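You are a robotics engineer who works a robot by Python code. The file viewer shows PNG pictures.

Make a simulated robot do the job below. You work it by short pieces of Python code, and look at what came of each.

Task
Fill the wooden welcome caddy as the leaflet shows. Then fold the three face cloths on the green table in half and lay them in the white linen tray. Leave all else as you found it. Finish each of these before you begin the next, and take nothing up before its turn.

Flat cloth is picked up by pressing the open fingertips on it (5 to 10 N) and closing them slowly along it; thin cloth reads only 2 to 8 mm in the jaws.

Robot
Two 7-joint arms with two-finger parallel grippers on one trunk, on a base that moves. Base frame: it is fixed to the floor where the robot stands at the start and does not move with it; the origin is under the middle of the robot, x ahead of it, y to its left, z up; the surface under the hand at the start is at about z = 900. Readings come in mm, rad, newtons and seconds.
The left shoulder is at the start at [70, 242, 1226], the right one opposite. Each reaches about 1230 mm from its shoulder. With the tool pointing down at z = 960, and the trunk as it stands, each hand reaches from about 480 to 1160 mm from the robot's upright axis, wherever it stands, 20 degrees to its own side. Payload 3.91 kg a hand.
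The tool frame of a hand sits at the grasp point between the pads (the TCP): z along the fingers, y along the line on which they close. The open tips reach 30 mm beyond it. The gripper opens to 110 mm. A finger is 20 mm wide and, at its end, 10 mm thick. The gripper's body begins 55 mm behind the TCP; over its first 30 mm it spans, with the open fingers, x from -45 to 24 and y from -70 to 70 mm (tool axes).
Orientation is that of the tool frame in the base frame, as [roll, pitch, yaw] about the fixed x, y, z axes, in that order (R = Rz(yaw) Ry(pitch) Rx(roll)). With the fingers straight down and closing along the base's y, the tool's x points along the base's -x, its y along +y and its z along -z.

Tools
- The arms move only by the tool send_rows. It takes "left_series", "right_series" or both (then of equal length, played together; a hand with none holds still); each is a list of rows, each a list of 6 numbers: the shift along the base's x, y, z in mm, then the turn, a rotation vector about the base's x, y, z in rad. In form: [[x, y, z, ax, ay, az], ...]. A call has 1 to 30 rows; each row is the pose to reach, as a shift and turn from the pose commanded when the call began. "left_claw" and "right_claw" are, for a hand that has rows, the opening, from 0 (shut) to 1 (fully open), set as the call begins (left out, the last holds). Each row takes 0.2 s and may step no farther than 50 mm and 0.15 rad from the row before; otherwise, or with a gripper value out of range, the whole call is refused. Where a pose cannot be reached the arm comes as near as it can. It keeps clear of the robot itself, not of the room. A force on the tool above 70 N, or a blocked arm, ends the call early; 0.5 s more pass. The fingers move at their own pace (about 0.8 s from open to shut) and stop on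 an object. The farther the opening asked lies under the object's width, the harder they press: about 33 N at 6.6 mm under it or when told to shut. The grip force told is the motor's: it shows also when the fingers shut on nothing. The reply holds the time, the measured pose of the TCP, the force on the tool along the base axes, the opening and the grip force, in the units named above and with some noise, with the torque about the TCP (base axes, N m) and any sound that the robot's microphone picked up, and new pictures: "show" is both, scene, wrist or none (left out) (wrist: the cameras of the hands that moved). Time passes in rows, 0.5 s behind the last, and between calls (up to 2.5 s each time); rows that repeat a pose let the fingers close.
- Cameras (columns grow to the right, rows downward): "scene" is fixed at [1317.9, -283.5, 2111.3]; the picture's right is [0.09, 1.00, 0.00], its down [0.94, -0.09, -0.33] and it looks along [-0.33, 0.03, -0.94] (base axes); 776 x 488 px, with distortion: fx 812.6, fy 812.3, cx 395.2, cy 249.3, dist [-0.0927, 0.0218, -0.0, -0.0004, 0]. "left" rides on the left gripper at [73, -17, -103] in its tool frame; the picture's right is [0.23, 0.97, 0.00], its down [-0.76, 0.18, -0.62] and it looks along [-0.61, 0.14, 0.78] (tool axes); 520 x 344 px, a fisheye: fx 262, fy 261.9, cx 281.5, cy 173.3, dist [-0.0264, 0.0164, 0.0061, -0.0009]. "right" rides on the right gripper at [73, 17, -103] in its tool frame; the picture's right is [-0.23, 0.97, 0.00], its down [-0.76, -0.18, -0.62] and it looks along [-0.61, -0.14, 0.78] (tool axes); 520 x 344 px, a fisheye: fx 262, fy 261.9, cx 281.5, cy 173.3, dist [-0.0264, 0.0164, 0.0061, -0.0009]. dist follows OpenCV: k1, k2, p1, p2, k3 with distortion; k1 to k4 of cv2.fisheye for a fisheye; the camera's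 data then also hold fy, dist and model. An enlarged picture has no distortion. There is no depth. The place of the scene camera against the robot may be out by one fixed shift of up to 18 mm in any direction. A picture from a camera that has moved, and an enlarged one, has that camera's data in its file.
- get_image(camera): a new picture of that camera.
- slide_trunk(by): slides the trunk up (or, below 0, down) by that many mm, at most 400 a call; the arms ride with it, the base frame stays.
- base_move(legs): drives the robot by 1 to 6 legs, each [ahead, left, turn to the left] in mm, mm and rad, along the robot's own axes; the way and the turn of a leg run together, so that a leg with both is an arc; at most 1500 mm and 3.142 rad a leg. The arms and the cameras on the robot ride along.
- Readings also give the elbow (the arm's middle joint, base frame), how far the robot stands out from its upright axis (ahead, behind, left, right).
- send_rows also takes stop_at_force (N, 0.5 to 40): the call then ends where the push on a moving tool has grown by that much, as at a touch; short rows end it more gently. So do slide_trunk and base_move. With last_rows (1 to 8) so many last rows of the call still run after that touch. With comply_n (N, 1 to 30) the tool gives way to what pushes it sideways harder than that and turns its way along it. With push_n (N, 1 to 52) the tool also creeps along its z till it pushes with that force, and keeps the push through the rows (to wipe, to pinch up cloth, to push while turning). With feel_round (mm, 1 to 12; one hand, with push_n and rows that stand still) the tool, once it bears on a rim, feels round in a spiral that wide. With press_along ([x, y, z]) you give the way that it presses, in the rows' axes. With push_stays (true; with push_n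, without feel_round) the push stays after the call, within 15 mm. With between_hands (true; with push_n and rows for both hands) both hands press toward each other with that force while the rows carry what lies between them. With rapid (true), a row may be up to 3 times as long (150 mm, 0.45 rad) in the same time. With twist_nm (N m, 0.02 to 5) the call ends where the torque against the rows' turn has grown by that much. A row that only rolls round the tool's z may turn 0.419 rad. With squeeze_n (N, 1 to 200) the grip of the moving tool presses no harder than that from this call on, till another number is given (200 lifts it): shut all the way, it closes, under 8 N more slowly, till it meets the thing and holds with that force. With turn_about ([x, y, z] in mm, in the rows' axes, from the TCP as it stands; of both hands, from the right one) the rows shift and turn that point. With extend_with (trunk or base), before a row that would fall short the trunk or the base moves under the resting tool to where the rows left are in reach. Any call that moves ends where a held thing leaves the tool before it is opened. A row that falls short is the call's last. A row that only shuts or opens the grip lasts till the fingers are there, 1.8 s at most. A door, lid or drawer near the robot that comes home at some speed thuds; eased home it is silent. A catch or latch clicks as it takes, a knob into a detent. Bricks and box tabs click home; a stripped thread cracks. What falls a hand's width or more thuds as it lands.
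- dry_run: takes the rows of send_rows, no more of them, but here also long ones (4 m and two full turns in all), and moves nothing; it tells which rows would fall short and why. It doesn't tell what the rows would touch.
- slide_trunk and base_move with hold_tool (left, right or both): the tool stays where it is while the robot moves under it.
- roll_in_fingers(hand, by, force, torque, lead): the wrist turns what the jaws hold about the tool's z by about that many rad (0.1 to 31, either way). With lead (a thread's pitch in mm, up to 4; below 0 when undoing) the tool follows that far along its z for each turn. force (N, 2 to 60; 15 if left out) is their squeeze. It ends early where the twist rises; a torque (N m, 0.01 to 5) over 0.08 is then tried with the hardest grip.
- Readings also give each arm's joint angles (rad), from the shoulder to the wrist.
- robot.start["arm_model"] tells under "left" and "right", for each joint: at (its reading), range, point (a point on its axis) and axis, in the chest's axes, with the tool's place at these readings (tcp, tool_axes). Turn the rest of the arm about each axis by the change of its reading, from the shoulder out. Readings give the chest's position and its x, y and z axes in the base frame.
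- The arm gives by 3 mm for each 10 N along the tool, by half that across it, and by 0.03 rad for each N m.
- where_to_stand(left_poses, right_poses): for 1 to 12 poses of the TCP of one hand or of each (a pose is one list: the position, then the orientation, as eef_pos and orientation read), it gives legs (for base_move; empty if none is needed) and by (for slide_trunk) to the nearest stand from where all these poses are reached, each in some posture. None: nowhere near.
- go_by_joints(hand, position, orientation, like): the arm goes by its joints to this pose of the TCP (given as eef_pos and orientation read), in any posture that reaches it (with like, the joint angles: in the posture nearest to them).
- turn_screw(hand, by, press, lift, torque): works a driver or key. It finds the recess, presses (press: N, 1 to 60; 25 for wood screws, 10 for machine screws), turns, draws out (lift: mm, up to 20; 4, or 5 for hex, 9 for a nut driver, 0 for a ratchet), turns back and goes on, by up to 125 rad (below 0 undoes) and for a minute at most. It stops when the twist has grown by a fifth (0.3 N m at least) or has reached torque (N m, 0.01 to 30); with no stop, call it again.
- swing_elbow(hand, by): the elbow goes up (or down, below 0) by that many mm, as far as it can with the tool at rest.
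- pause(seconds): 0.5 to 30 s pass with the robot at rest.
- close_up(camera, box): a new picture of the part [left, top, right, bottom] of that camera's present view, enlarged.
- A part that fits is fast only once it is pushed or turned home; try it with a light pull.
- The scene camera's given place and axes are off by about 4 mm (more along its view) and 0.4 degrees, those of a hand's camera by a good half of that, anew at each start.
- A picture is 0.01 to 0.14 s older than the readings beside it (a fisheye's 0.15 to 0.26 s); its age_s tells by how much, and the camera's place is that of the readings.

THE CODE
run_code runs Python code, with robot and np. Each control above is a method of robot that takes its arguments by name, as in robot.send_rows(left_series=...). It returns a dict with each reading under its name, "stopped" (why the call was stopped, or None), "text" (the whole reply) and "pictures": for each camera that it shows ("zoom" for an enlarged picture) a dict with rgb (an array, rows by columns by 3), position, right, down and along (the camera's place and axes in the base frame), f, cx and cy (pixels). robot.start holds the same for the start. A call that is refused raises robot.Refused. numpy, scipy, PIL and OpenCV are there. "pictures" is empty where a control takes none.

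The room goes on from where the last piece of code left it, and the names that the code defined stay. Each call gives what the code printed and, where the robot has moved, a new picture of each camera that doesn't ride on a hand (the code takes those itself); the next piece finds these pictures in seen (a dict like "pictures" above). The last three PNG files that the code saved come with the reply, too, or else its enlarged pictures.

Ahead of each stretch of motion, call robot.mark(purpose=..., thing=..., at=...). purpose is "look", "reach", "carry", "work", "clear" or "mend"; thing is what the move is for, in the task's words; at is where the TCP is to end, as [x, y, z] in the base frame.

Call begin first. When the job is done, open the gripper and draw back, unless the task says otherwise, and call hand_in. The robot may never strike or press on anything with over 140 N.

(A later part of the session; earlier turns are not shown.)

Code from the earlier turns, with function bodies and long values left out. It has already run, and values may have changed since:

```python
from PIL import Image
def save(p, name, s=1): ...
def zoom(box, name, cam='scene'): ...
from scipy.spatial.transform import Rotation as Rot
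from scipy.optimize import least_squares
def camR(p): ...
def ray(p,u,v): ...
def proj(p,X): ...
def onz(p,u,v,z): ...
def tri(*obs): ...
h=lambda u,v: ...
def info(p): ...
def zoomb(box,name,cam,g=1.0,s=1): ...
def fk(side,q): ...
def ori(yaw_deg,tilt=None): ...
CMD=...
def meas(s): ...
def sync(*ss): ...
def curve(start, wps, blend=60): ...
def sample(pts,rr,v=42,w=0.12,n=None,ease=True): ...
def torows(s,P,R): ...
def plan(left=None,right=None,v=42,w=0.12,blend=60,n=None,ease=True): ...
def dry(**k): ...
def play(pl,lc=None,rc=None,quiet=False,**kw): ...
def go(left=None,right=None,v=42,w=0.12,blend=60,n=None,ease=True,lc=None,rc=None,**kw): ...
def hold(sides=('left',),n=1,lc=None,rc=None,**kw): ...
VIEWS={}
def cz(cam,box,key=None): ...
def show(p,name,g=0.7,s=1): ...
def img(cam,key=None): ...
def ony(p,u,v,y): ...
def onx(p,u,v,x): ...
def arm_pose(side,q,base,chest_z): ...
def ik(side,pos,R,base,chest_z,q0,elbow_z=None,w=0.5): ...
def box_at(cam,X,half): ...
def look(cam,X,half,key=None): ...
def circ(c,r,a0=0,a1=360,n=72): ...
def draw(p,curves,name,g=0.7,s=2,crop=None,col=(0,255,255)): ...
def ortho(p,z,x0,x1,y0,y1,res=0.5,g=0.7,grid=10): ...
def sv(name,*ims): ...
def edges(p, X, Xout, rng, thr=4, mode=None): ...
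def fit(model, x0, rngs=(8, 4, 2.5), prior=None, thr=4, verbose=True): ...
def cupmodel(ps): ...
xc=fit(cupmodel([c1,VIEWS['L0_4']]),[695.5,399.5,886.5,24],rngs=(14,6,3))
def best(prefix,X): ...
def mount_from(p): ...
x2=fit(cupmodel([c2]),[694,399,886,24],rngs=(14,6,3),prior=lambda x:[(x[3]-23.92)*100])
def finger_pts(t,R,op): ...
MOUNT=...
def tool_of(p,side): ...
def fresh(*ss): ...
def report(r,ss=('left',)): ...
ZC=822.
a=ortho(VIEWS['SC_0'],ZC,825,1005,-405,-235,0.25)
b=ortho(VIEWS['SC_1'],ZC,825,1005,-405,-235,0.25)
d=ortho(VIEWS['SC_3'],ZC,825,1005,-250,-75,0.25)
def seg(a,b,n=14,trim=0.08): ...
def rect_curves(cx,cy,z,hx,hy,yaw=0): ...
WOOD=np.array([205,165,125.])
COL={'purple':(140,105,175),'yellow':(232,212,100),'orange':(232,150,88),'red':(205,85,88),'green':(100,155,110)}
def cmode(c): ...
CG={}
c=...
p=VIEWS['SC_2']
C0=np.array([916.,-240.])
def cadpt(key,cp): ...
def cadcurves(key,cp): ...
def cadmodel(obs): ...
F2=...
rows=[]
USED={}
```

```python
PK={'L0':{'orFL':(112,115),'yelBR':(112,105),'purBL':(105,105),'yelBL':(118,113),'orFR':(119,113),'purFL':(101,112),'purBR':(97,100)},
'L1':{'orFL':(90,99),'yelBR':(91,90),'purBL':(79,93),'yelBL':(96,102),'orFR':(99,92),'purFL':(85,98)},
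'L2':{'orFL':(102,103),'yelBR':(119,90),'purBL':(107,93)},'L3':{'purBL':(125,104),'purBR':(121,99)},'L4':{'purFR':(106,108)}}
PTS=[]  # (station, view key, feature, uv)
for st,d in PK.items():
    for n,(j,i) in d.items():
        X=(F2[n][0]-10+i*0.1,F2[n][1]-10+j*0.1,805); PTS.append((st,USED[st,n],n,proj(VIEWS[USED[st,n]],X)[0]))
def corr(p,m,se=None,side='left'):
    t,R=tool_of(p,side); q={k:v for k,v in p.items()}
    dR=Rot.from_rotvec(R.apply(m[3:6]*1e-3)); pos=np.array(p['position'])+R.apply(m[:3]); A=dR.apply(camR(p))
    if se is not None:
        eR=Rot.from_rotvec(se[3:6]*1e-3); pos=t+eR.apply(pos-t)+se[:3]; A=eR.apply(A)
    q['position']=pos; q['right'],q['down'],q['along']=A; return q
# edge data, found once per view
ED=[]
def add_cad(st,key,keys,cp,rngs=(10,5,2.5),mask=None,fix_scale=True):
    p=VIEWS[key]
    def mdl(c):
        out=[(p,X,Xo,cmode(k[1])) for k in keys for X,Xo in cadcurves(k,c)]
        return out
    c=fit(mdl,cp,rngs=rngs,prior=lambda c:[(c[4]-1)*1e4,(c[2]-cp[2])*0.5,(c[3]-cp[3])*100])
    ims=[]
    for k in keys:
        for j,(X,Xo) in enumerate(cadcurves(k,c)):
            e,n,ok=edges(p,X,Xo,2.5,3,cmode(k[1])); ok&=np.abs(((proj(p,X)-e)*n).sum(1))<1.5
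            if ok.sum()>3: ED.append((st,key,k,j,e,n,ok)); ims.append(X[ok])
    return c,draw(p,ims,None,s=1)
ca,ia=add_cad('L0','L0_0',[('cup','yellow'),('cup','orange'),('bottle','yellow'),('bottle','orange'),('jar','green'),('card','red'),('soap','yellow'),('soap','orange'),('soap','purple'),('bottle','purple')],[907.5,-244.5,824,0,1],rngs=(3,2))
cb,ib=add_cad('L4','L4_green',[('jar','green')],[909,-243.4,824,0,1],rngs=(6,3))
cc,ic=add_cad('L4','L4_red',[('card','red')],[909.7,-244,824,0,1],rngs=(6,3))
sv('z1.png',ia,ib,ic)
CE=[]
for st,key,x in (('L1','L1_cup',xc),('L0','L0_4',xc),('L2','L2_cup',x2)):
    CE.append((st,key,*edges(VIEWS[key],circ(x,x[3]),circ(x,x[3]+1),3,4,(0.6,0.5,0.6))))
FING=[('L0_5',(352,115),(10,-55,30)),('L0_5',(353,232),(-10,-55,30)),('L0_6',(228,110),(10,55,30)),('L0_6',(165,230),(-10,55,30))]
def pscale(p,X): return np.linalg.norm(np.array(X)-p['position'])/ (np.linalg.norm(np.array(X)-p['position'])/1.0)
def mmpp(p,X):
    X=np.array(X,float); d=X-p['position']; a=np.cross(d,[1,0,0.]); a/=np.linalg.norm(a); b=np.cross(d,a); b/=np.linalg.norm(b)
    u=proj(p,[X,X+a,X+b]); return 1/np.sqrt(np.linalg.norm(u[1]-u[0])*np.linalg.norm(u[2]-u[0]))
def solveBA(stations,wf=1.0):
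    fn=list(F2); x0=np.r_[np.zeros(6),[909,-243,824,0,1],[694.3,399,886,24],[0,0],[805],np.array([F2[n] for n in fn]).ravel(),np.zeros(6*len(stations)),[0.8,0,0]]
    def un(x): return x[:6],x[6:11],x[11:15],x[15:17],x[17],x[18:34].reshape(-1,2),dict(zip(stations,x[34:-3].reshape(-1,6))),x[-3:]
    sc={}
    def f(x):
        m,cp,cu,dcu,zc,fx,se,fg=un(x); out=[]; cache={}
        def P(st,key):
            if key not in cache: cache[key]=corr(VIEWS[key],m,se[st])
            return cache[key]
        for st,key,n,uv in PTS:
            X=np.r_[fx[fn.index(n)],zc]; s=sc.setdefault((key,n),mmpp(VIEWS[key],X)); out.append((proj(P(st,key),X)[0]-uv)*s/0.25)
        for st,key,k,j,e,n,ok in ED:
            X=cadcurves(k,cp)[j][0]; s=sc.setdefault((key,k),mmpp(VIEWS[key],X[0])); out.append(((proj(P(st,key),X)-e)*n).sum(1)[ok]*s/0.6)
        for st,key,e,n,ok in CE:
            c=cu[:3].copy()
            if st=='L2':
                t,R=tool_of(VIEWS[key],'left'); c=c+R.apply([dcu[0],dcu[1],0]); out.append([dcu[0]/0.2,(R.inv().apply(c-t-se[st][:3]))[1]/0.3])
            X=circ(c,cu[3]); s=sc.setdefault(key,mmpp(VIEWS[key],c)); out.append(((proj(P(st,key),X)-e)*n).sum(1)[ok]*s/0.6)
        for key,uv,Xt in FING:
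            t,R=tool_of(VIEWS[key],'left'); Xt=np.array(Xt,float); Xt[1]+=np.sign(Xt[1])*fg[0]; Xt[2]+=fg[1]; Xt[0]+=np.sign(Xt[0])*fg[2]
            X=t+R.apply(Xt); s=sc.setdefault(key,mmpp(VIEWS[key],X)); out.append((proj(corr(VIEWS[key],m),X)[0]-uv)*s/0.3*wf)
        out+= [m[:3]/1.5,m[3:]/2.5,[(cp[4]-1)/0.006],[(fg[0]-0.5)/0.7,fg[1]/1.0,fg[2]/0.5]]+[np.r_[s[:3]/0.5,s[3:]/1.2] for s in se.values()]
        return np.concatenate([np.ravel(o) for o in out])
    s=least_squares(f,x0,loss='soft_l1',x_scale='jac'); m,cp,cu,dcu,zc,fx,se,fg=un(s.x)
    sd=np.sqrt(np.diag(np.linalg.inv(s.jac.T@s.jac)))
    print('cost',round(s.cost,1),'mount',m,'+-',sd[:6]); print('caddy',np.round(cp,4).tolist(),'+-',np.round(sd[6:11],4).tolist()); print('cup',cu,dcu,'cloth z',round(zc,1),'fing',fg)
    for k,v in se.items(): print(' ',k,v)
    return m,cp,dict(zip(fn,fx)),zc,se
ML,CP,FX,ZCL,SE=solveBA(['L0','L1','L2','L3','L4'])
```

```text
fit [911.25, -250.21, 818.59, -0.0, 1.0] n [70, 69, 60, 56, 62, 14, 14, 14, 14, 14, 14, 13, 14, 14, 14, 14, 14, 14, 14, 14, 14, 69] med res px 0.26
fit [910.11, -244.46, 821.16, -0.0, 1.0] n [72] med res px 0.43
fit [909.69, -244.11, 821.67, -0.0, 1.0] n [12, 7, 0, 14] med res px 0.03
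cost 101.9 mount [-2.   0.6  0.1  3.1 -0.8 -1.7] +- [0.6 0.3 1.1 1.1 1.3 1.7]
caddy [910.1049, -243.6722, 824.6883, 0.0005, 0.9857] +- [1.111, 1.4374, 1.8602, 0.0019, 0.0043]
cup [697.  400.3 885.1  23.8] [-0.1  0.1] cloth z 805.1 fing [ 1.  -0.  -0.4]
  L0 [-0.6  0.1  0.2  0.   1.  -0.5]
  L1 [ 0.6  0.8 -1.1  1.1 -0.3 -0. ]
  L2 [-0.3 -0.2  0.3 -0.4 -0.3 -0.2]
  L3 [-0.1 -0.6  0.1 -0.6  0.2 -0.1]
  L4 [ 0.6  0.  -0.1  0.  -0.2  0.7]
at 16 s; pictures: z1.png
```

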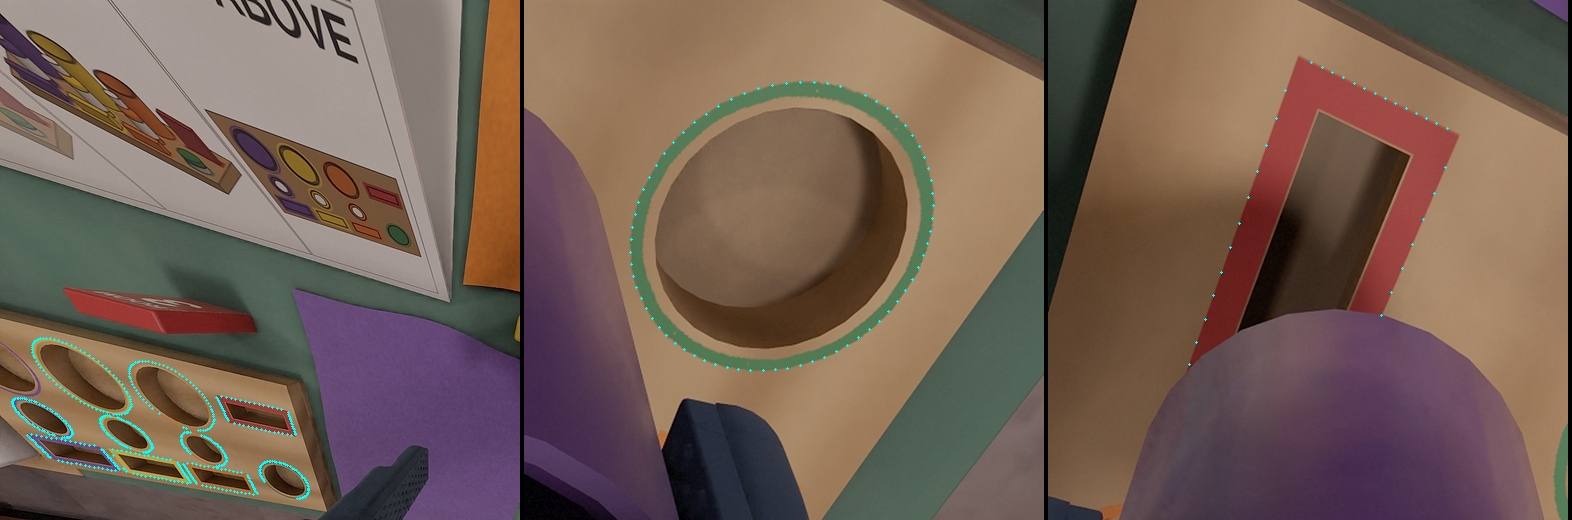

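```python
def C(p,side='left'):
    return corr(p,ML) if p.get('cam','left')=='left' else p
def lk(X,half,key=None): return C(look('left',X,half,key))
INH=np.array([-3.5,0,75.4])  # bottom centre of held thing in the tool frame
H=cadpt(('cup','purple'),CP); print(H)
r=robot.swing_elbow(hand='left',by=80); report(r); fresh()
R=ori(-90); tgt=H+[0,0,17]-R.apply(INH); print(tgt)
r=go(left=[((872,tgt[1]+10,955),R,50),(tgt,R)])
fresh()
p=img('left','L5'); show(p,'z1.png',0.7,2)
a=lk(H+[0,20,0],55,'L5_a'); b=lk(cadpt(('bottle','purple'),CP),45,'L5_b'); c=lk(cadpt(('cup','yellow'),CP),55,'L5_c'); d=lk(cadpt(('soap','purple'),CP),45,'L5_d')
cur=[X for k in CG for X,_ in cadcurves(k,CP)]
t,Rm=tool_of(p,'left'); cb_=t+Rm.apply(INH)
sv('z2.png',draw(a,cur+[circ(cb_,26.8)],None,s=1),draw(b,cur,None,s=1),draw(c,cur,None,s=1))
show(look('scene',H,41,'S5'),'z3.png',0.8)
```

```text
[ 870.3 -357.5  824.7]
t 16.7 stopped: None chest z 1303.9 base [13.3, -116.9, 0.008]
  left pos [ 880.5 -128.9  974.9] err [ 0.5  1.1 -0.1] rot err [0.2 0.1 0.1] F [-0.2, 0.0, -0.2] T [-0.01, -0.02, 0.0] open 52.1 grip 12.8 elbow [595.0, 285.0, 1255.0] q [1.482, 0.361, -1.686, 1.415, 1.504, -1.41, -0.335]
now left [ 878.2 -130.1  974.8] rot off [0.1 0.2 0.1]
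[ 870.3 -354.   917.1]
t 18.8 stopped: None chest z 1304.4 base [13.3, -116.9, 0.008]
  left pos [ 872.7 -351.2  917.2] err [2.4 2.8 0.1] rot err [-0.2  0.   0. ] F [-0.1, 0.4, -0.3] T [-0.04, -0.02, 0.0] open 52.1 grip 12.4 elbow [612.0, 77.0, 1214.0] q [1.41, -0.026, -1.703, 1.075, 1.484, -1.372, -0.456]
now left [ 869.9 -352.3  917.4] rot off [-0.3  0.2  0. ]
at 19 s; pictures: scene, z1.png, z2.png, z3.png
```

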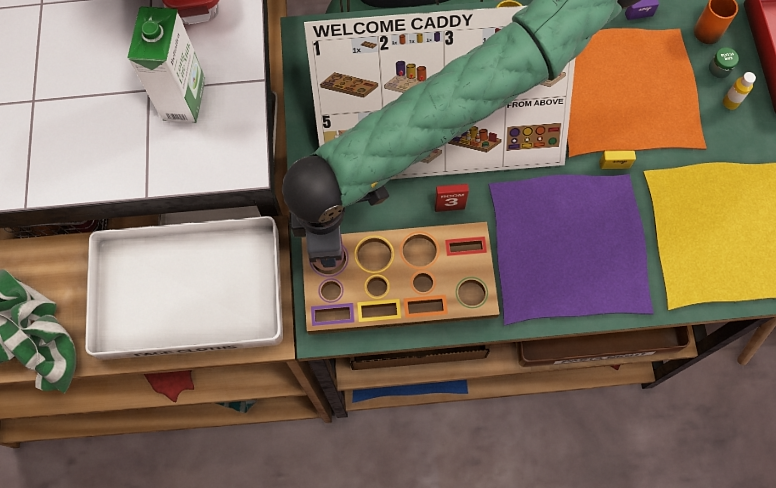

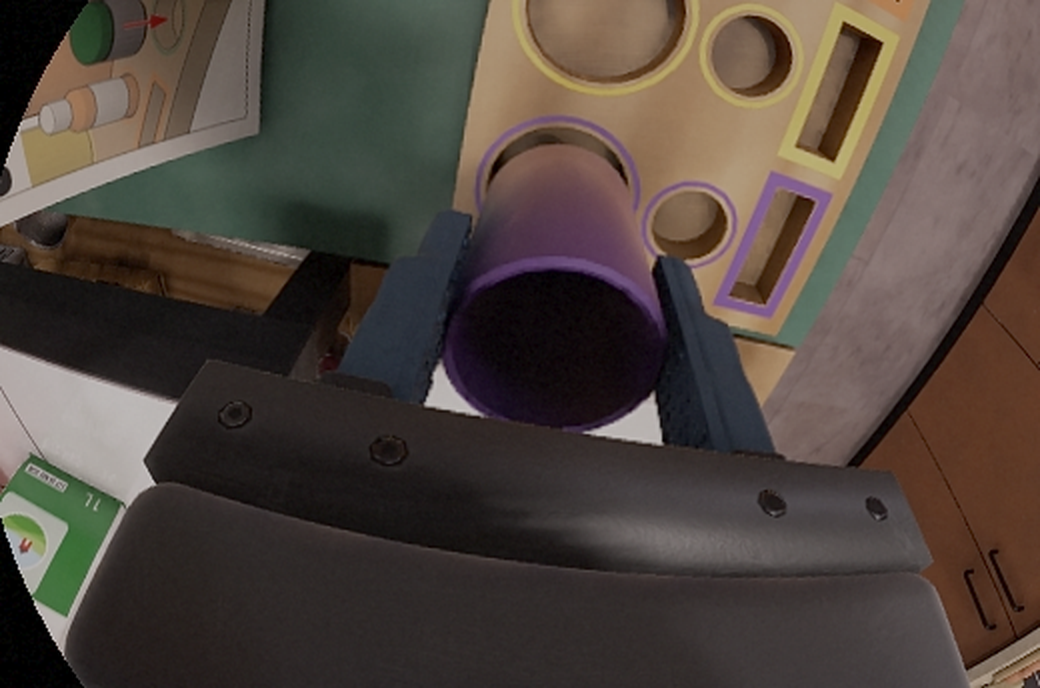

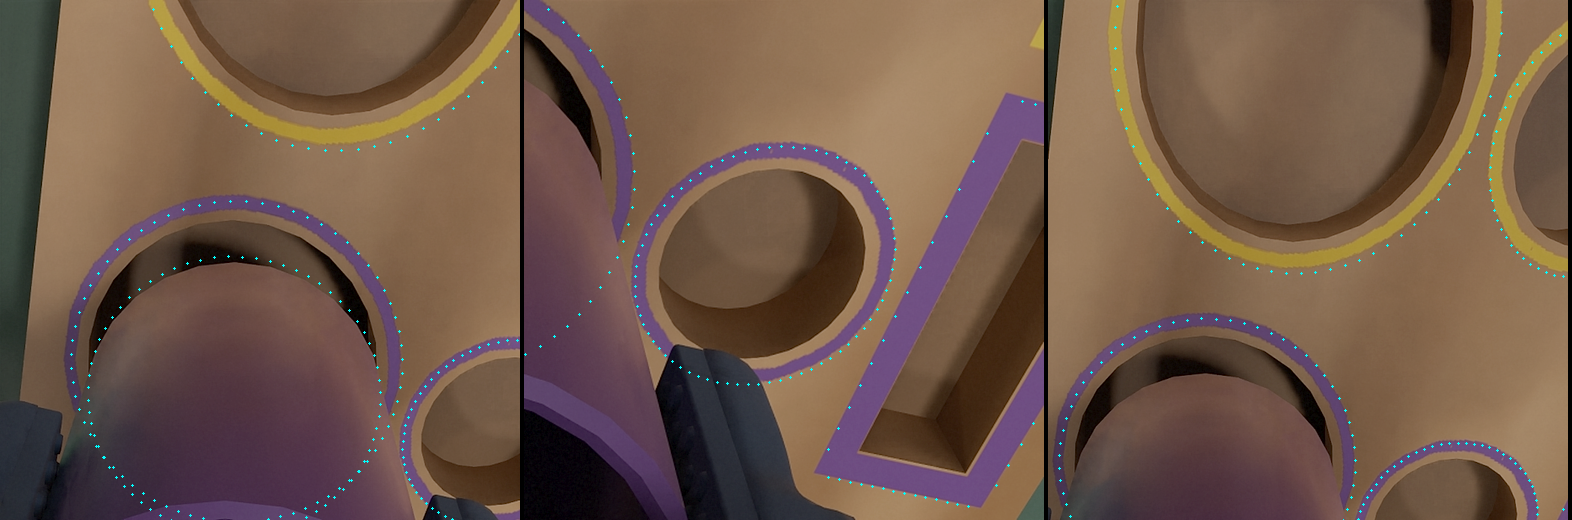

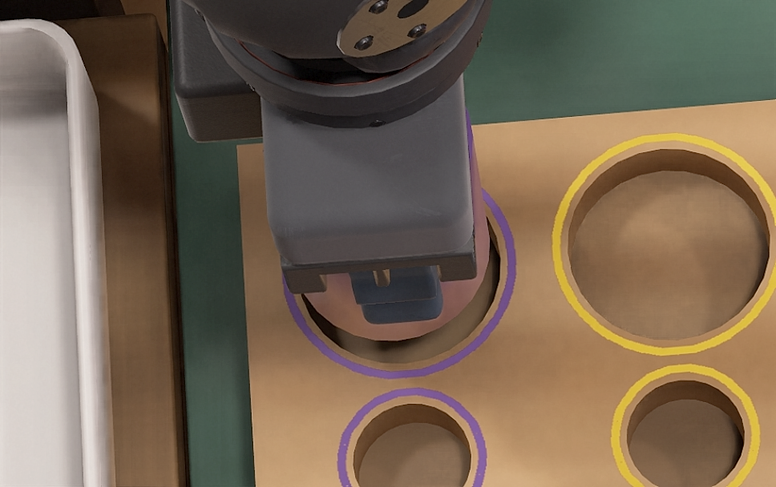

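```python
def fit_told(keys,side):
    m0,A0=MOUNT[side]; A0=Rot.from_matrix(A0)
    def f(x):
        o=[]
        for k in keys:
            p=VIEWS[k]; t,R=p['tcp']
            o.append((t+R.apply(x[:3])+x[3:6]-p['position'])/0.15)
            Rc=Rot.from_rotvec(x[9:12]*1e-3)*R*Rot.from_rotvec(x[6:9]*1e-3)*A0.inv()
            o.append((Rc*Rot.from_matrix(camR(p).T).inv()).as_rotvec()*1e3/0.8)
        o.append(x[3:6]/5); o.append(x[9:12]/5); o.append([(x[2]+102.7)/0.3,x[8]/1.])
        return np.concatenate(o)
    s=least_squares(f,np.r_[m0,np.zeros(9)]); print(np.round(s.x,2).tolist(),'res',np.round(s.fun[:6*len(keys)],1).tolist())
    return s.x[:3],s.x[3:6],Rot.from_rotvec(s.x[6:9]*1e-3)*A0.inv(),Rot.from_rotvec(s.x[9:12]*1e-3)
TOLD={'left':fit_told(['L0','L1','L2','L3_purBR','L4','L5'],'left')}
mL,eL,AL,EL=TOLD['left']
mR=mL*[1,-1,1]; pr=VIEWS['R0']; eR=pr['position']-pr['tcp'][0]-pr['tcp'][1].apply(mR); print('right e',eR)
TOLD['right']=(mR,eR,Rot.from_matrix(MOUNT['right'][1]).inv(),Rot.identity())
def tool_of(p,side):
    if '_tool' in p: return p['_tool']
    m,e,A,E=TOLD[side]; R=E.inv()*Rot.from_matrix(camR(p).T)*A.inv(); p['_tool']=(np.array(p['position'])-e-R.apply(m),R); return p['_tool']
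def corr(p,m,se=None,side='left'):
    t,R=tool_of(p,side); q=dict(p); m0,e,A,E=TOLD[side]
    if se is not None: R=Rot.from_rotvec(se[3:6]*1e-3)*R; t=t+se[:3]
    q['position']=t+R.apply(m0+m[:3]); q['right'],q['down'],q['along']=(R*Rot.from_rotvec(m[3:6]*1e-3)*A).as_matrix().T; return q
for key,keys in (('L5_a',[('cup','yellow')]),('L5_b',[('bottle','purple'),('soap','purple')]),('L5_c',[('cup','yellow'),('bottle','yellow')]),('L5_d',[('soap','purple'),('bottle','purple')])):
    p=VIEWS[key]; c=fit(lambda c:[(p,X,Xo,cmode(k[1])) for k in keys for X,Xo in cadcurves(k,c)],CP+[-1,1.5,0,0,0],rngs=(6,4,2.5),prior=lambda c:[(c[4]-CP[4])*1e4,(c[2]-CP[2])*0.5,(c[3]-CP[3])*300])
    for k in keys:
        for j,(X,Xo) in enumerate(cadcurves(k,c)):
            e,n,ok=edges(p,X,Xo,2.5,3,cmode(k[1])); ok&=np.abs(((proj(p,X)-e)*n).sum(1))<1.5
            if ok.sum()>3: ED.append(('L5',key,k,j,e,n,ok))
ML,CP,FX,ZCL,SE=solveBA(['L0','L1','L2','L3','L4','L5'])
fresh()
```

```text
[73.0, -17.01, -102.7, -1.64, 0.69, -0.44, 0.36, -2.12, -0.02, 0.07, 2.3, 0.16] res [0.7, 0.6, 0.5, -0.4, 1.4, 0.1, 0.4, -0.4, -1.1, 1.0, -0.1, 0.9, -0.8, 0.4, -0.3, -0.6, -0.6, -0.4, -0.6, -0.9, 0.5, -0.3, -0.7, 0.8, -0.2, 0.3, 0.7, -0.3, -0.4, -1.3, 0.5, -0.1, -0.3, 0.5, 0.4, -0.2]
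right e [ 0.5 -0.7 -0.6]
fit [909.04, -240.11, 827.37, 0.0, 0.99] n [25] med res px 0.27
fit [909.16, -240.52, 826.36, -0.0, 0.99] n [62, 14, 4, 14, 2] med res px 0.25
fit [909.34, -240.48, 826.71, -0.01, 0.99] n [40, 28] med res px 0.33
fit [909.46, -240.62, 826.22, -0.0, 0.99] n [14, 14, 14, 14, 39] med res px 0.23
cost 107.9 mount [-0.9  1.3  1.   3.5  0.7 -4.7] +- [0.6 0.3 1.2 1.1 1.2 1.4]
caddy [911.9328, -241.9949, 825.4957, 0.0027, 0.9827] +- [0.5622, 0.7121, 1.5214, 0.0014, 0.0021]
cup [697.6 400.4 884.7  23.8] [-0.1  0.1] cloth z 804.8 fing [ 0.6 -0.4 -0.5]
  L0 [-0.   0.2  0.4  0.4  1.1 -0.6]
  L1 [ 0.6  0.9 -1.1  1.4 -0.1 -0. ]
  L2 [-0.2 -0.2  0.3 -0.3 -0.2 -0.2]
  L3 [-0.2 -1.1  0.2 -1.   0.3 -0.2]
  L4 [-0.3  0.1  0.1  0.   0.2  0.5]
  L5 [ 0.3 -0.1 -0.7 -0.2  0.3  0.8]
now left [ 872.7 -351.2  917.3] rot off [-0.2  0.   0. ]
at 19 s; pictures: none, as the robot has not moved
```

```python
def cad_local(obs,cp=None,rngs=(6,4,2.5),wz=1.0):
    cp=CP if cp is None else cp
    return fit(lambda c:[(p,X,Xo,cmode(k[1])) for p,ks in obs for k in ks for X,Xo in cadcurves(k,c)],cp,rngs=rngs,prior=lambda c:[(c[4]-cp[4])*1e5,(c[2]-cp[2])*wz,(c[3]-cp[3])*1000])
a,b,c,d=[C(VIEWS['L5_'+k]) for k in 'abcd']
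cl=cad_local([(a,[('cup','yellow')]),(b,[('bottle','purple'),('soap','purple')]),(c,[('cup','yellow'),('bottle','yellow')]),(d,[('soap','purple')])])
H=cadpt(('cup','purple'),cl); print('hole',H)
t,R=tool_of(a,'left')
rim=C(lk(t+[0,-3,9],85,'L5_rim')) if False else lk(t+[0,-3,9],85,'L5_rim')
xr=fit(cupmodel([rim]),[t[0],t[1]-3.5,t[2]+8.5,23.8],rngs=(14,6,3),prior=lambda x:[(x[3]-23.8)*100]); print('rim in tool',R.inv().apply(xr[:3]-t))
zb=xr[2]-83.7
xb=fit(lambda x:[(a,circ([x[0],x[1],zb],26.6,25,165,40),circ([x[0],x[1],zb],27.6,25,165,40),None)],[xr[0],xr[1]-0.5],rngs=(5,3)); print('foot',xb,zb,'in tool',R.inv().apply(np.r_[xb,zb]-t))
print('foot - hole',xb-H[:2])
s=VIEWS['S5']; zs=ZC+(zb-H[2])/CP[4]; hs=CG['cup','purple']
xs=fit(lambda x:[(s,circ([x[0],x[1],zs],26.6/CP[4],-65,85,40),circ([x[0],x[1],zs],28.6,-65,85,40),None)],[hs[0]+1,hs[1]+1],rngs=(5,3)); print('scene: foot - hole',xs-hs[:2])
sv('z1.png',draw(a,[circ([*xb,zb],26.6),circ(H,28.15)],None,s=1),draw(s,[circ([*xs,zs],27.1)],None,s=1))
```

```text
fit [911.73, -241.89, 826.26, 0.0, 0.98] n [25, 63, 14, 4, 14, 2, 41, 28, 14, 14, 14, 14] med res px 0.46
hole [ 872.1 -355.4  826.3]
fit [872.53, -355.43, 925.59, 23.8] n [68] med res px 0.25
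rim in tool [-4.2 -0.1 -8.3]
fit [872.83, -356.1] n [40] med res px 0.50
foot [ 872.8 -356.1] 841.8852921691149 in tool [-4.6  0.2 75.4]
foot - hole [ 0.7 -0.7]
fit [875.56, -356.3] n [40] med res px 0.35
scene: foot - hole [-0.  -0.9]
at 19 s; pictures: z1.png
```

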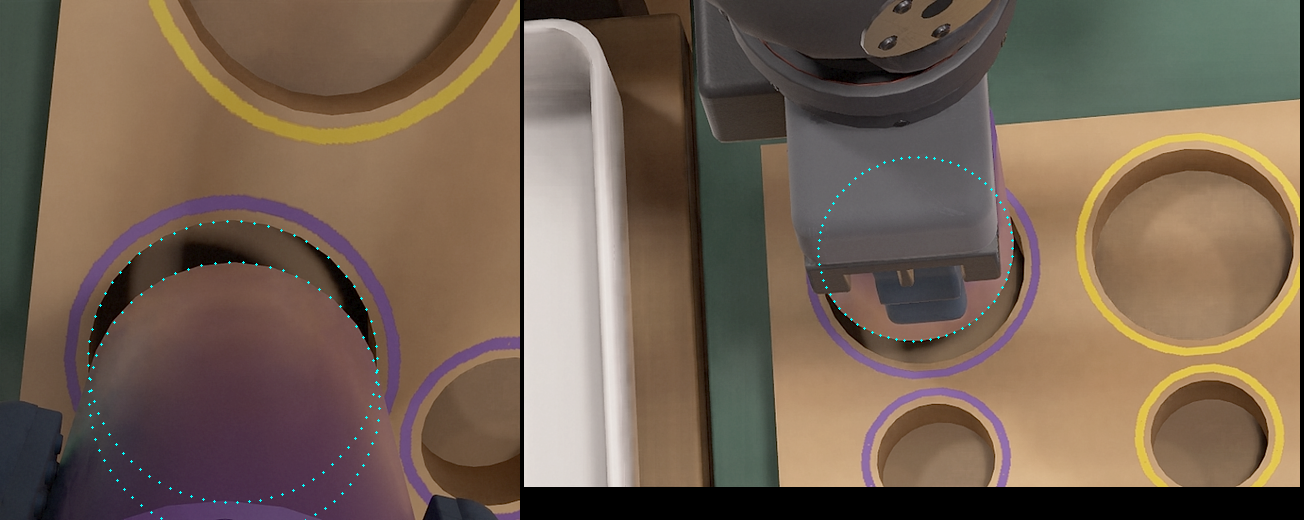

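```python
def lower(dxy,z_entry,z_floor,over=2.0,force=4,R=None,side='left'):
    p0,R0_=CMD[side]; R=R0_ if R is None else R; xy=p0[:2]+np.array(dxy,float)
    zs=list(np.linspace(p0[2],z_entry+1.5,max(2,int(np.ceil((p0[2]-z_entry-1.5)/5)))+1)[1:])
    zs+=[z_entry-1.5]+list(np.linspace(z_entry-1.5,z_floor+2,max(1,int(np.ceil((z_entry-3.5-z_floor)/5)))+1)[1:])+list(np.arange(z_floor+0.5,z_floor-over-0.01,-1.25))
    P=np.c_[np.tile(xy,(len(zs),1)),zs]; P[0,:2]=(p0[:2]+2*xy)/3
    return play({side:(P,Rot.concatenate([R]*len(P)))},stop_at_force=force)
r=lower([-0.4,0.8],826+75.4,808+75.4,over=3.5)
show(look('scene',H,41),'z1.png',0.8); show(lk(H+[0,20,0],55),'z2.png')
```

```text
t 21.3 stopped: stopped in row 10 (left hand): the force on the tool changed by as much as was asked; the commanded pose now lies on the row's line, as far along as the tool got chest z 1304.4 base [13.3, -116.9, 0.008]
  left pos [ 872.2 -351.2  884.3] err [-0.1 -0.8  4.1] rot err [-0.1  0.1  0. ] F [-0.1, -0.2, 0.5] T [-0.01, 0.0, -0.01] open 51.9 grip 11.8 elbow [608.0, 72.0, 1194.0] q [1.372, -0.037, -1.71, 1.044, 1.457, -1.349, -0.469]
  >> ["stopped in row 10 (left hand): the force on the tool changed by as much as was asked; the commanded pose now lies on the row's line, as far along as the tool got"]
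at 21 s; pictures: scene, z1.png, z2.png
```

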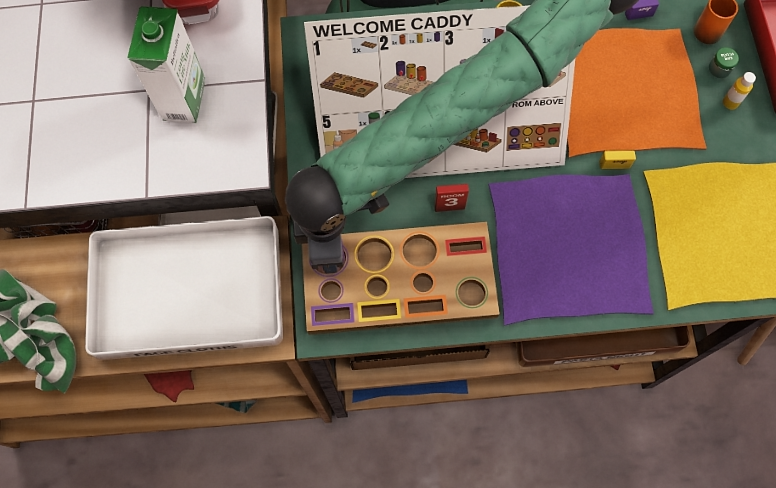

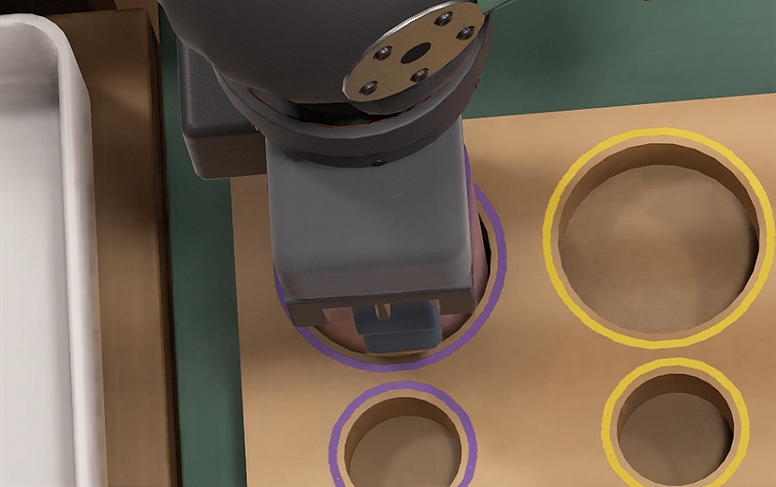

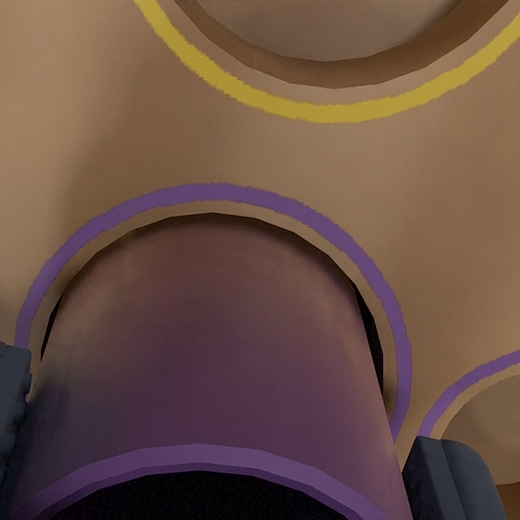

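```python
fresh(); p0,R0_=CMD['left']
wp=[(p0+[0,0,2],R0_,1),(p0+[0,0,75],R0_,35),((865,-60,975),None,150),((720,225,985),None,120),((500,215,985),ori(-40),90),((468,2,972),ori(-40))]
if dry(left=wp):
    robot.mark(purpose='clear',thing='purple cup',at=list(p0+[0,0,75]))
    r=hold(lc=80,quiet=True)
    robot.mark(purpose='reach',thing='yellow cup',at=[461,0,876])
    r=go(left=wp[1:],v=47)
    fresh(); p=img('left','L6'); show(p,'z1.png',0.7,2)
    yc=lk([462,0,885],55,'L6_cup'); sv('z2.png',ortho(yc,884.7,420,505,-45,45,0.2))
```

```text
now left [ 872.2 -351.1  884.2] rot off [-0. -0.  0.]
dry 27 rows: every row is in reach
t 28.5 stopped: None chest z 1304.8 base [13.3, -117.0, 0.008]
  left pos [468.    1.1 972.7] err [ 0.  -0.9  0.7] rot err [ 0.2  0.1 -0.1] F [-0.2, 0.0, 0.1] T [0.0, -0.02, 0.0] open 79.9 grip 0.0 elbow [464.0, 499.0, 1223.0] q [1.377, 0.822, -1.737, 2.454, 1.241, -1.485, 0.953]
now left [468.    1.1 972.7] rot off [ 0.2  0.1 -0.1]
at 29 s; pictures: scene, z1.png, z2.png
```

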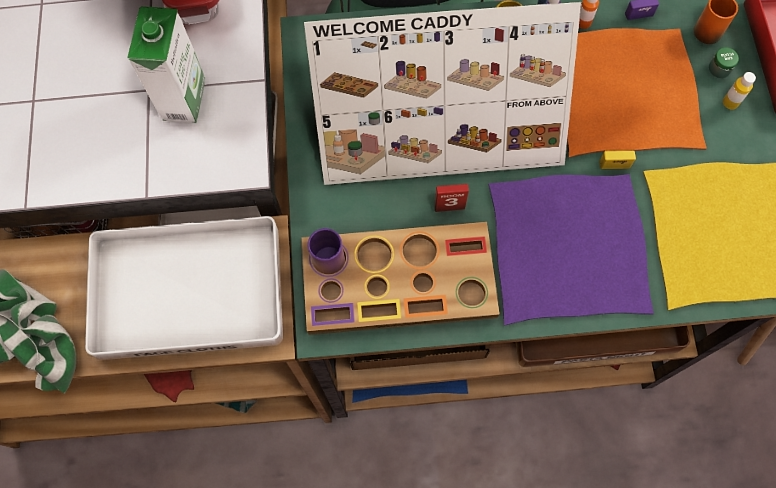

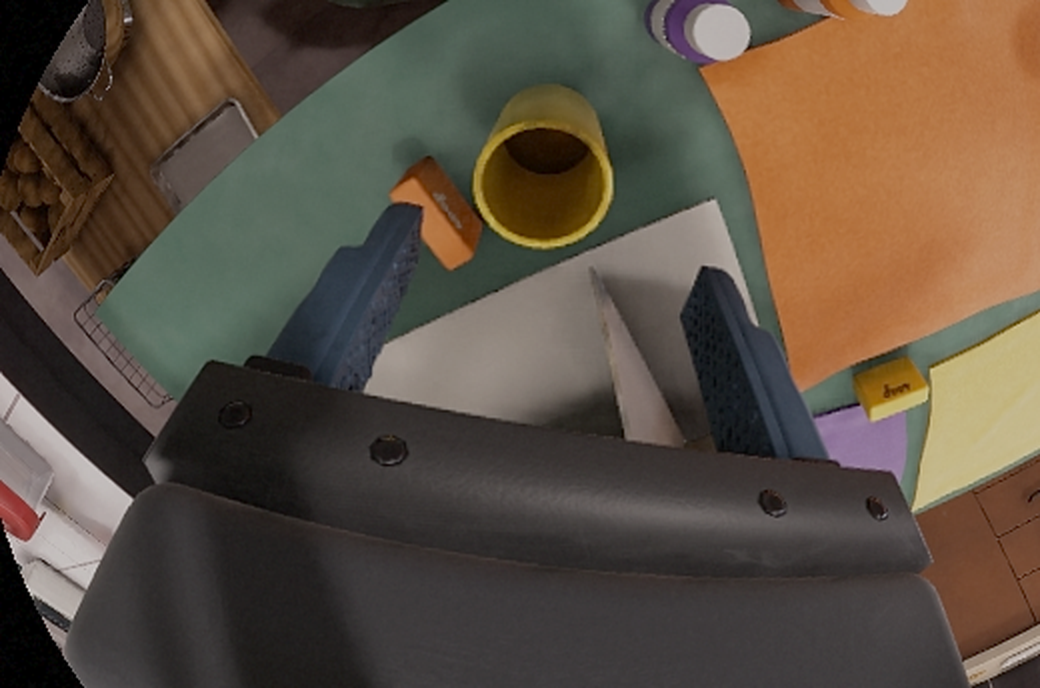

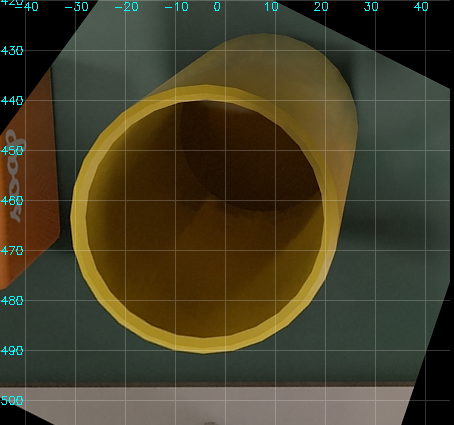

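```python
xy=fit(cupmodel([yc]),[463.6,-4,884.7,23.8],rngs=(8,4,3),prior=lambda x:[(x[3]-23.8)*100])
lk([469,-72,835],45,'L6_osoap'); lk([436,80,880],45,'L6_pbot'); lk([438,150,880],45,'L6_obot')
g=np.array([xy[0],xy[1],876.]); Rg=ori(-40)
r=go(left=[(g+[0,0,55],Rg,25),(g,Rg)],v=32,quiet=True)
r=hold(lc=0,squeeze_n=15); fresh()
lk([469,-72,835],50,'L7_osoap'); lk([436,80,880],50,'L7_pbot')
def cup_in_hand(key=None):
    t,R=CMD['left']; p=lk(t+[0,0,9],85,key); t,R=tool_of(p,'left')
    x=fit(cupmodel([p]),[t[0],t[1],t[2]+8.7,23.8],rngs=(14,6,3),prior=lambda x:[(x[3]-23.8)*100]); v=R.inv().apply(x[:3]-t); print('rim in tool',v); return v+[0,0,83.7]
INH=cup_in_hand()
H=cadpt(('cup','yellow'),cl); R=ori(-90); tgt=H+[0,0,14]-R.apply(INH); print(tgt)
if 50<r['left_opening']<55:
    robot.mark(purpose='carry',thing='yellow cup',at=list(tgt-[0,0,32]))
    wp=[(g+[0,0,98],Rg,22),((500,215,985),Rg,90),((720,225,985),None,120),((868,-60,980),None,150),((tgt[0],tgt[1]+8,962),R,35),(tgt,R)]
    if dry(left=wp):
        r=go(left=wp,v=45); fresh(); p=img('left','L8'); show(p,'z1.png',0.7,2)
```

```text
fit [463.82, -4.21, 884.32, 23.8] n [72] med res px 0.22
t 32.0 stopped: None chest z 1304.6 base [13.3, -116.9, 0.008]
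  left pos [463.7  -4.1 876.3] err [-0.1  0.1  0.3] rot err [ 0.2  0.2 -0. ] F [-0.1, -0.1, -0.1] T [-0.03, 0.01, 0.01] open 51.2 grip 13.4 elbow [460.0, 488.0, 1169.0] q [1.251, 0.792, -1.829, 2.37, 1.056, -1.41, 0.946]
now left [463.8  -4.1 876.4] rot off [ 0.2  0.2 -0. ]
fit [464.16, -4.52, 884.37, 23.8] n [64] med res px 0.19
rim in tool [-0.5 -0.1 -8. ]
[ 872.1 -279.7  916. ]
dry 27 rows: every row is in reach
t 38.2 stopped: None chest z 1304.5 base [13.3, -116.9, 0.008]
  left pos [ 872.7 -279.   916.1] err [0.6 0.7 0.1] rot err [ 0.2  0.1 -0.2] F [-0.1, -0.3, -0.4] T [0.04, 0.01, 0.0] open 51.2 grip 12.6 elbow [614.0, 148.0, 1215.0] q [1.412, 0.105, -1.7, 1.208, 1.464, -1.375, -0.456]
now left [ 872.7 -279.   916. ] rot off [ 0.2  0.1 -0.2]
at 38 s; pictures: scene, z1.png
```

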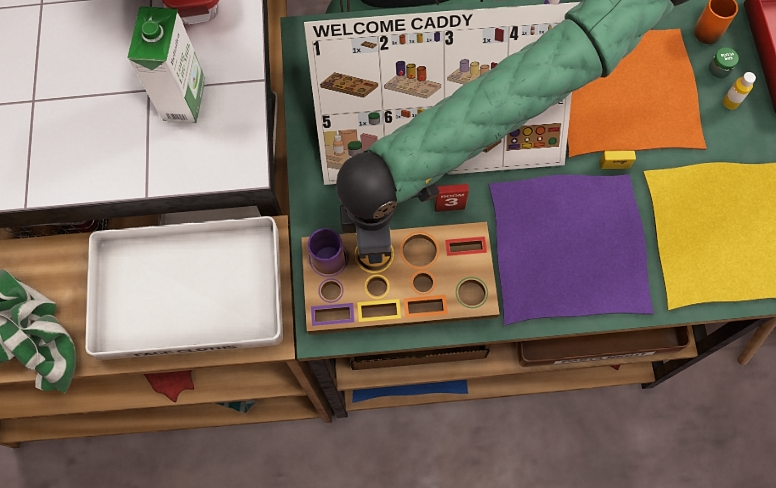

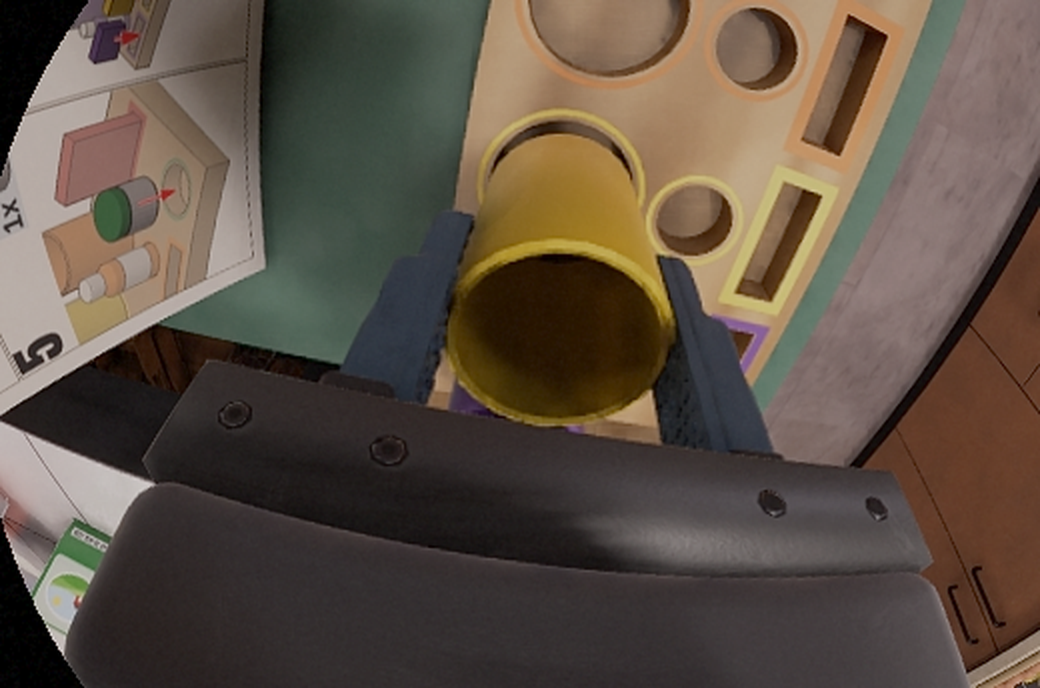

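```python
def cup_align(col,inh):
    H=cadpt(('cup',col),cl)
    a=lk(H+[0,20,0],55); b=lk(cadpt(('bottle',col),cl),45); d=lk(cadpt(('soap',col),cl),45)
    c=cad_local([(b,[('bottle',col),('soap',col)]),(d,[('soap',col)])],cl,wz=3)
    H=cadpt(('cup',col),c); t,R=tool_of(a,'left'); f0=t+R.apply(inh); zb=f0[2]
    xh=fit(lambda x:[(a,circ([x[0],x[1],H[2]],32.55,20,170,40),circ([x[0],x[1],H[2]],33.5,20,170,40),cmode(col))],H[:2],rngs=(4,2.5))
    xb=fit(lambda x:[(a,circ([x[0],x[1],zb],26.6,25,165,40),circ([x[0],x[1],zb],27.6,25,165,40),None)],f0[:2],rngs=(5,3))
    s=look('scene',H,41); zs=ZC+(zb-H[2])/CP[4]; hs=CG['cup',col]
    xs=fit(lambda x:[(s,circ([x[0],x[1],zs],26.6/CP[4],-65,85,40),circ([x[0],x[1],zs],28.6,-65,85,40),None)],hs[:2]+xb-H[:2],rngs=(5,3))
    e1=xb-(xh+H[:2])/2; e2=xs-hs[:2]; print('hole',H,xh,'foot',f0,xb,'hand err',e1,'scene err',e2)
    sv('z1.png',draw(a,[circ([*xb,zb],26.6),circ(H,28.15)],None,s=1),draw(s,[circ([*xs,zs],27.1)],None,s=1))
    return e1,e2
e1,e2=cup_align('yellow',INH)
if np.abs(e1-e2).max()<1.3:
    r=lower(-(e1+e2)/2,826+INH[2],808.6+INH[2],over=2.5)
    show(lk(H+[0,20,0],55),'z2.png')
```

```text
fit [912.73, -241.18, 826.24, 0.0, 0.98] n [65, 14, 5, 14, 2, 14, 14, 14, 14] med res px 0.22
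fit [872.76, -279.57] n [40] med res px 0.37
fit [872.82, -279.42] n [40] med res px 0.64
fit [875.33, -278.14] n [37] med res px 0.29
hole [ 873.1 -279.5  826.2] [ 872.8 -279.6] foot [ 872.5 -279.2  840.2] [ 872.8 -279.4] hand err [-0.1  0.1] scene err [-0.2  0.8]
t 40.9 stopped: stopped in row 10 (left hand): the force on the tool changed by as much as was asked; the commanded pose now lies on the row's line, as far along as the tool got chest z 1304.4 base [13.3, -116.9, 0.008]
  left pos [ 872.7 -279.9  884.2] err [-0.1 -0.5  1.9] rot err [ 0.2  0.1 -0.2] F [0.0, 0.0, -0.6] T [-0.02, 0.0, 0.0] open 51.2 grip 12.9 elbow [610.0, 142.0, 1195.0] q [1.375, 0.093, -1.707, 1.176, 1.44, -1.353, -0.468]
  >> ["stopped in row 10 (left hand): the force on the tool changed by as much as was asked; the commanded pose now lies on the row's line, as far along as the tool got"]
at 41 s; pictures: scene, z1.png, z2.png
```

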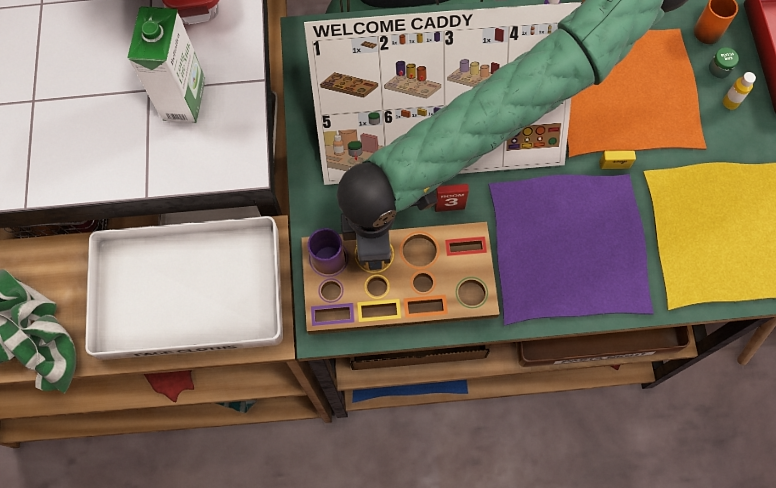

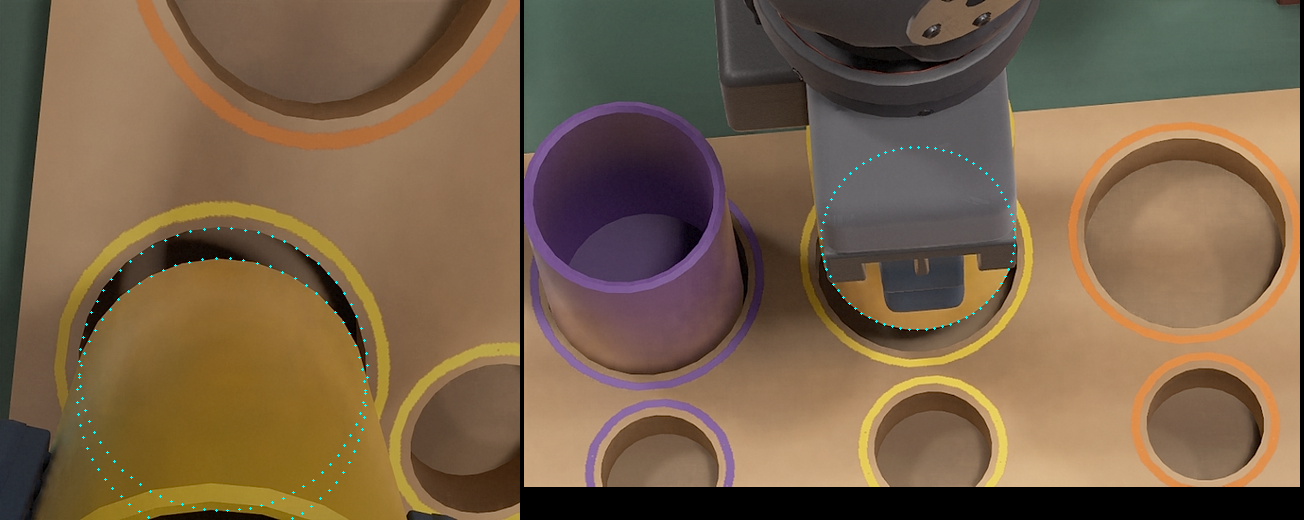

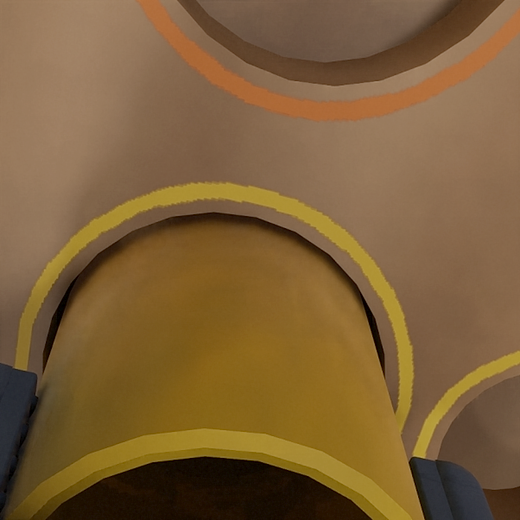

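```python
fresh(); p0,R0_=CMD['left']; Rg=ori(-40)
wp=[(p0+[0,0,75],R0_,35),((855,-40,975),None,150),((690,260,985),None,150),((470,388,975),Rg)]
assert dry(left=wp)
robot.mark(purpose='clear',thing='yellow cup',at=list(p0+[0,0,75]))
r=hold(lc=80,quiet=True)
robot.mark(purpose='reach',thing='orange cup',at=[470,388,876])
r=go(left=wp,v=47)
fresh(); p=img('left','L9'); show(p,'z1.png',0.7,2)
oc=lk([470,388,885],55,'L9_cup'); sv('z2.png',ortho(oc,884.5,425,515,345,430,0.2))
lk([559,385,840],45,'L9_jar'); lk([429,266,830],45,'L9_psoap'); lk([627,386,880],45,'L9_ybot');
```

```text
now left [ 872.7 -280.   884.2] rot off [ 0. -0.  0.]
dry 23 rows: every row is in reach
t 47.3 stopped: None chest z 1305.3 base [13.3, -116.9, 0.008]
  left pos [468.9 388.1 974.9] err [-1.1  0.1 -0.1] rot err [-0.2 -0.1  0.1] F [-0.1, 0.0, -0.3] T [0.0, 0.0, 0.0] open 80.2 grip 0.1 elbow [69.0, 667.0, 1303.0] q [1.353, 1.651, -1.691, 2.325, 1.346, -1.307, -0.002]
now left [468.9 388.  974.9] rot off [-0.2 -0.1  0. ]
at 47 s; pictures: scene, z1.png, z2.png
```

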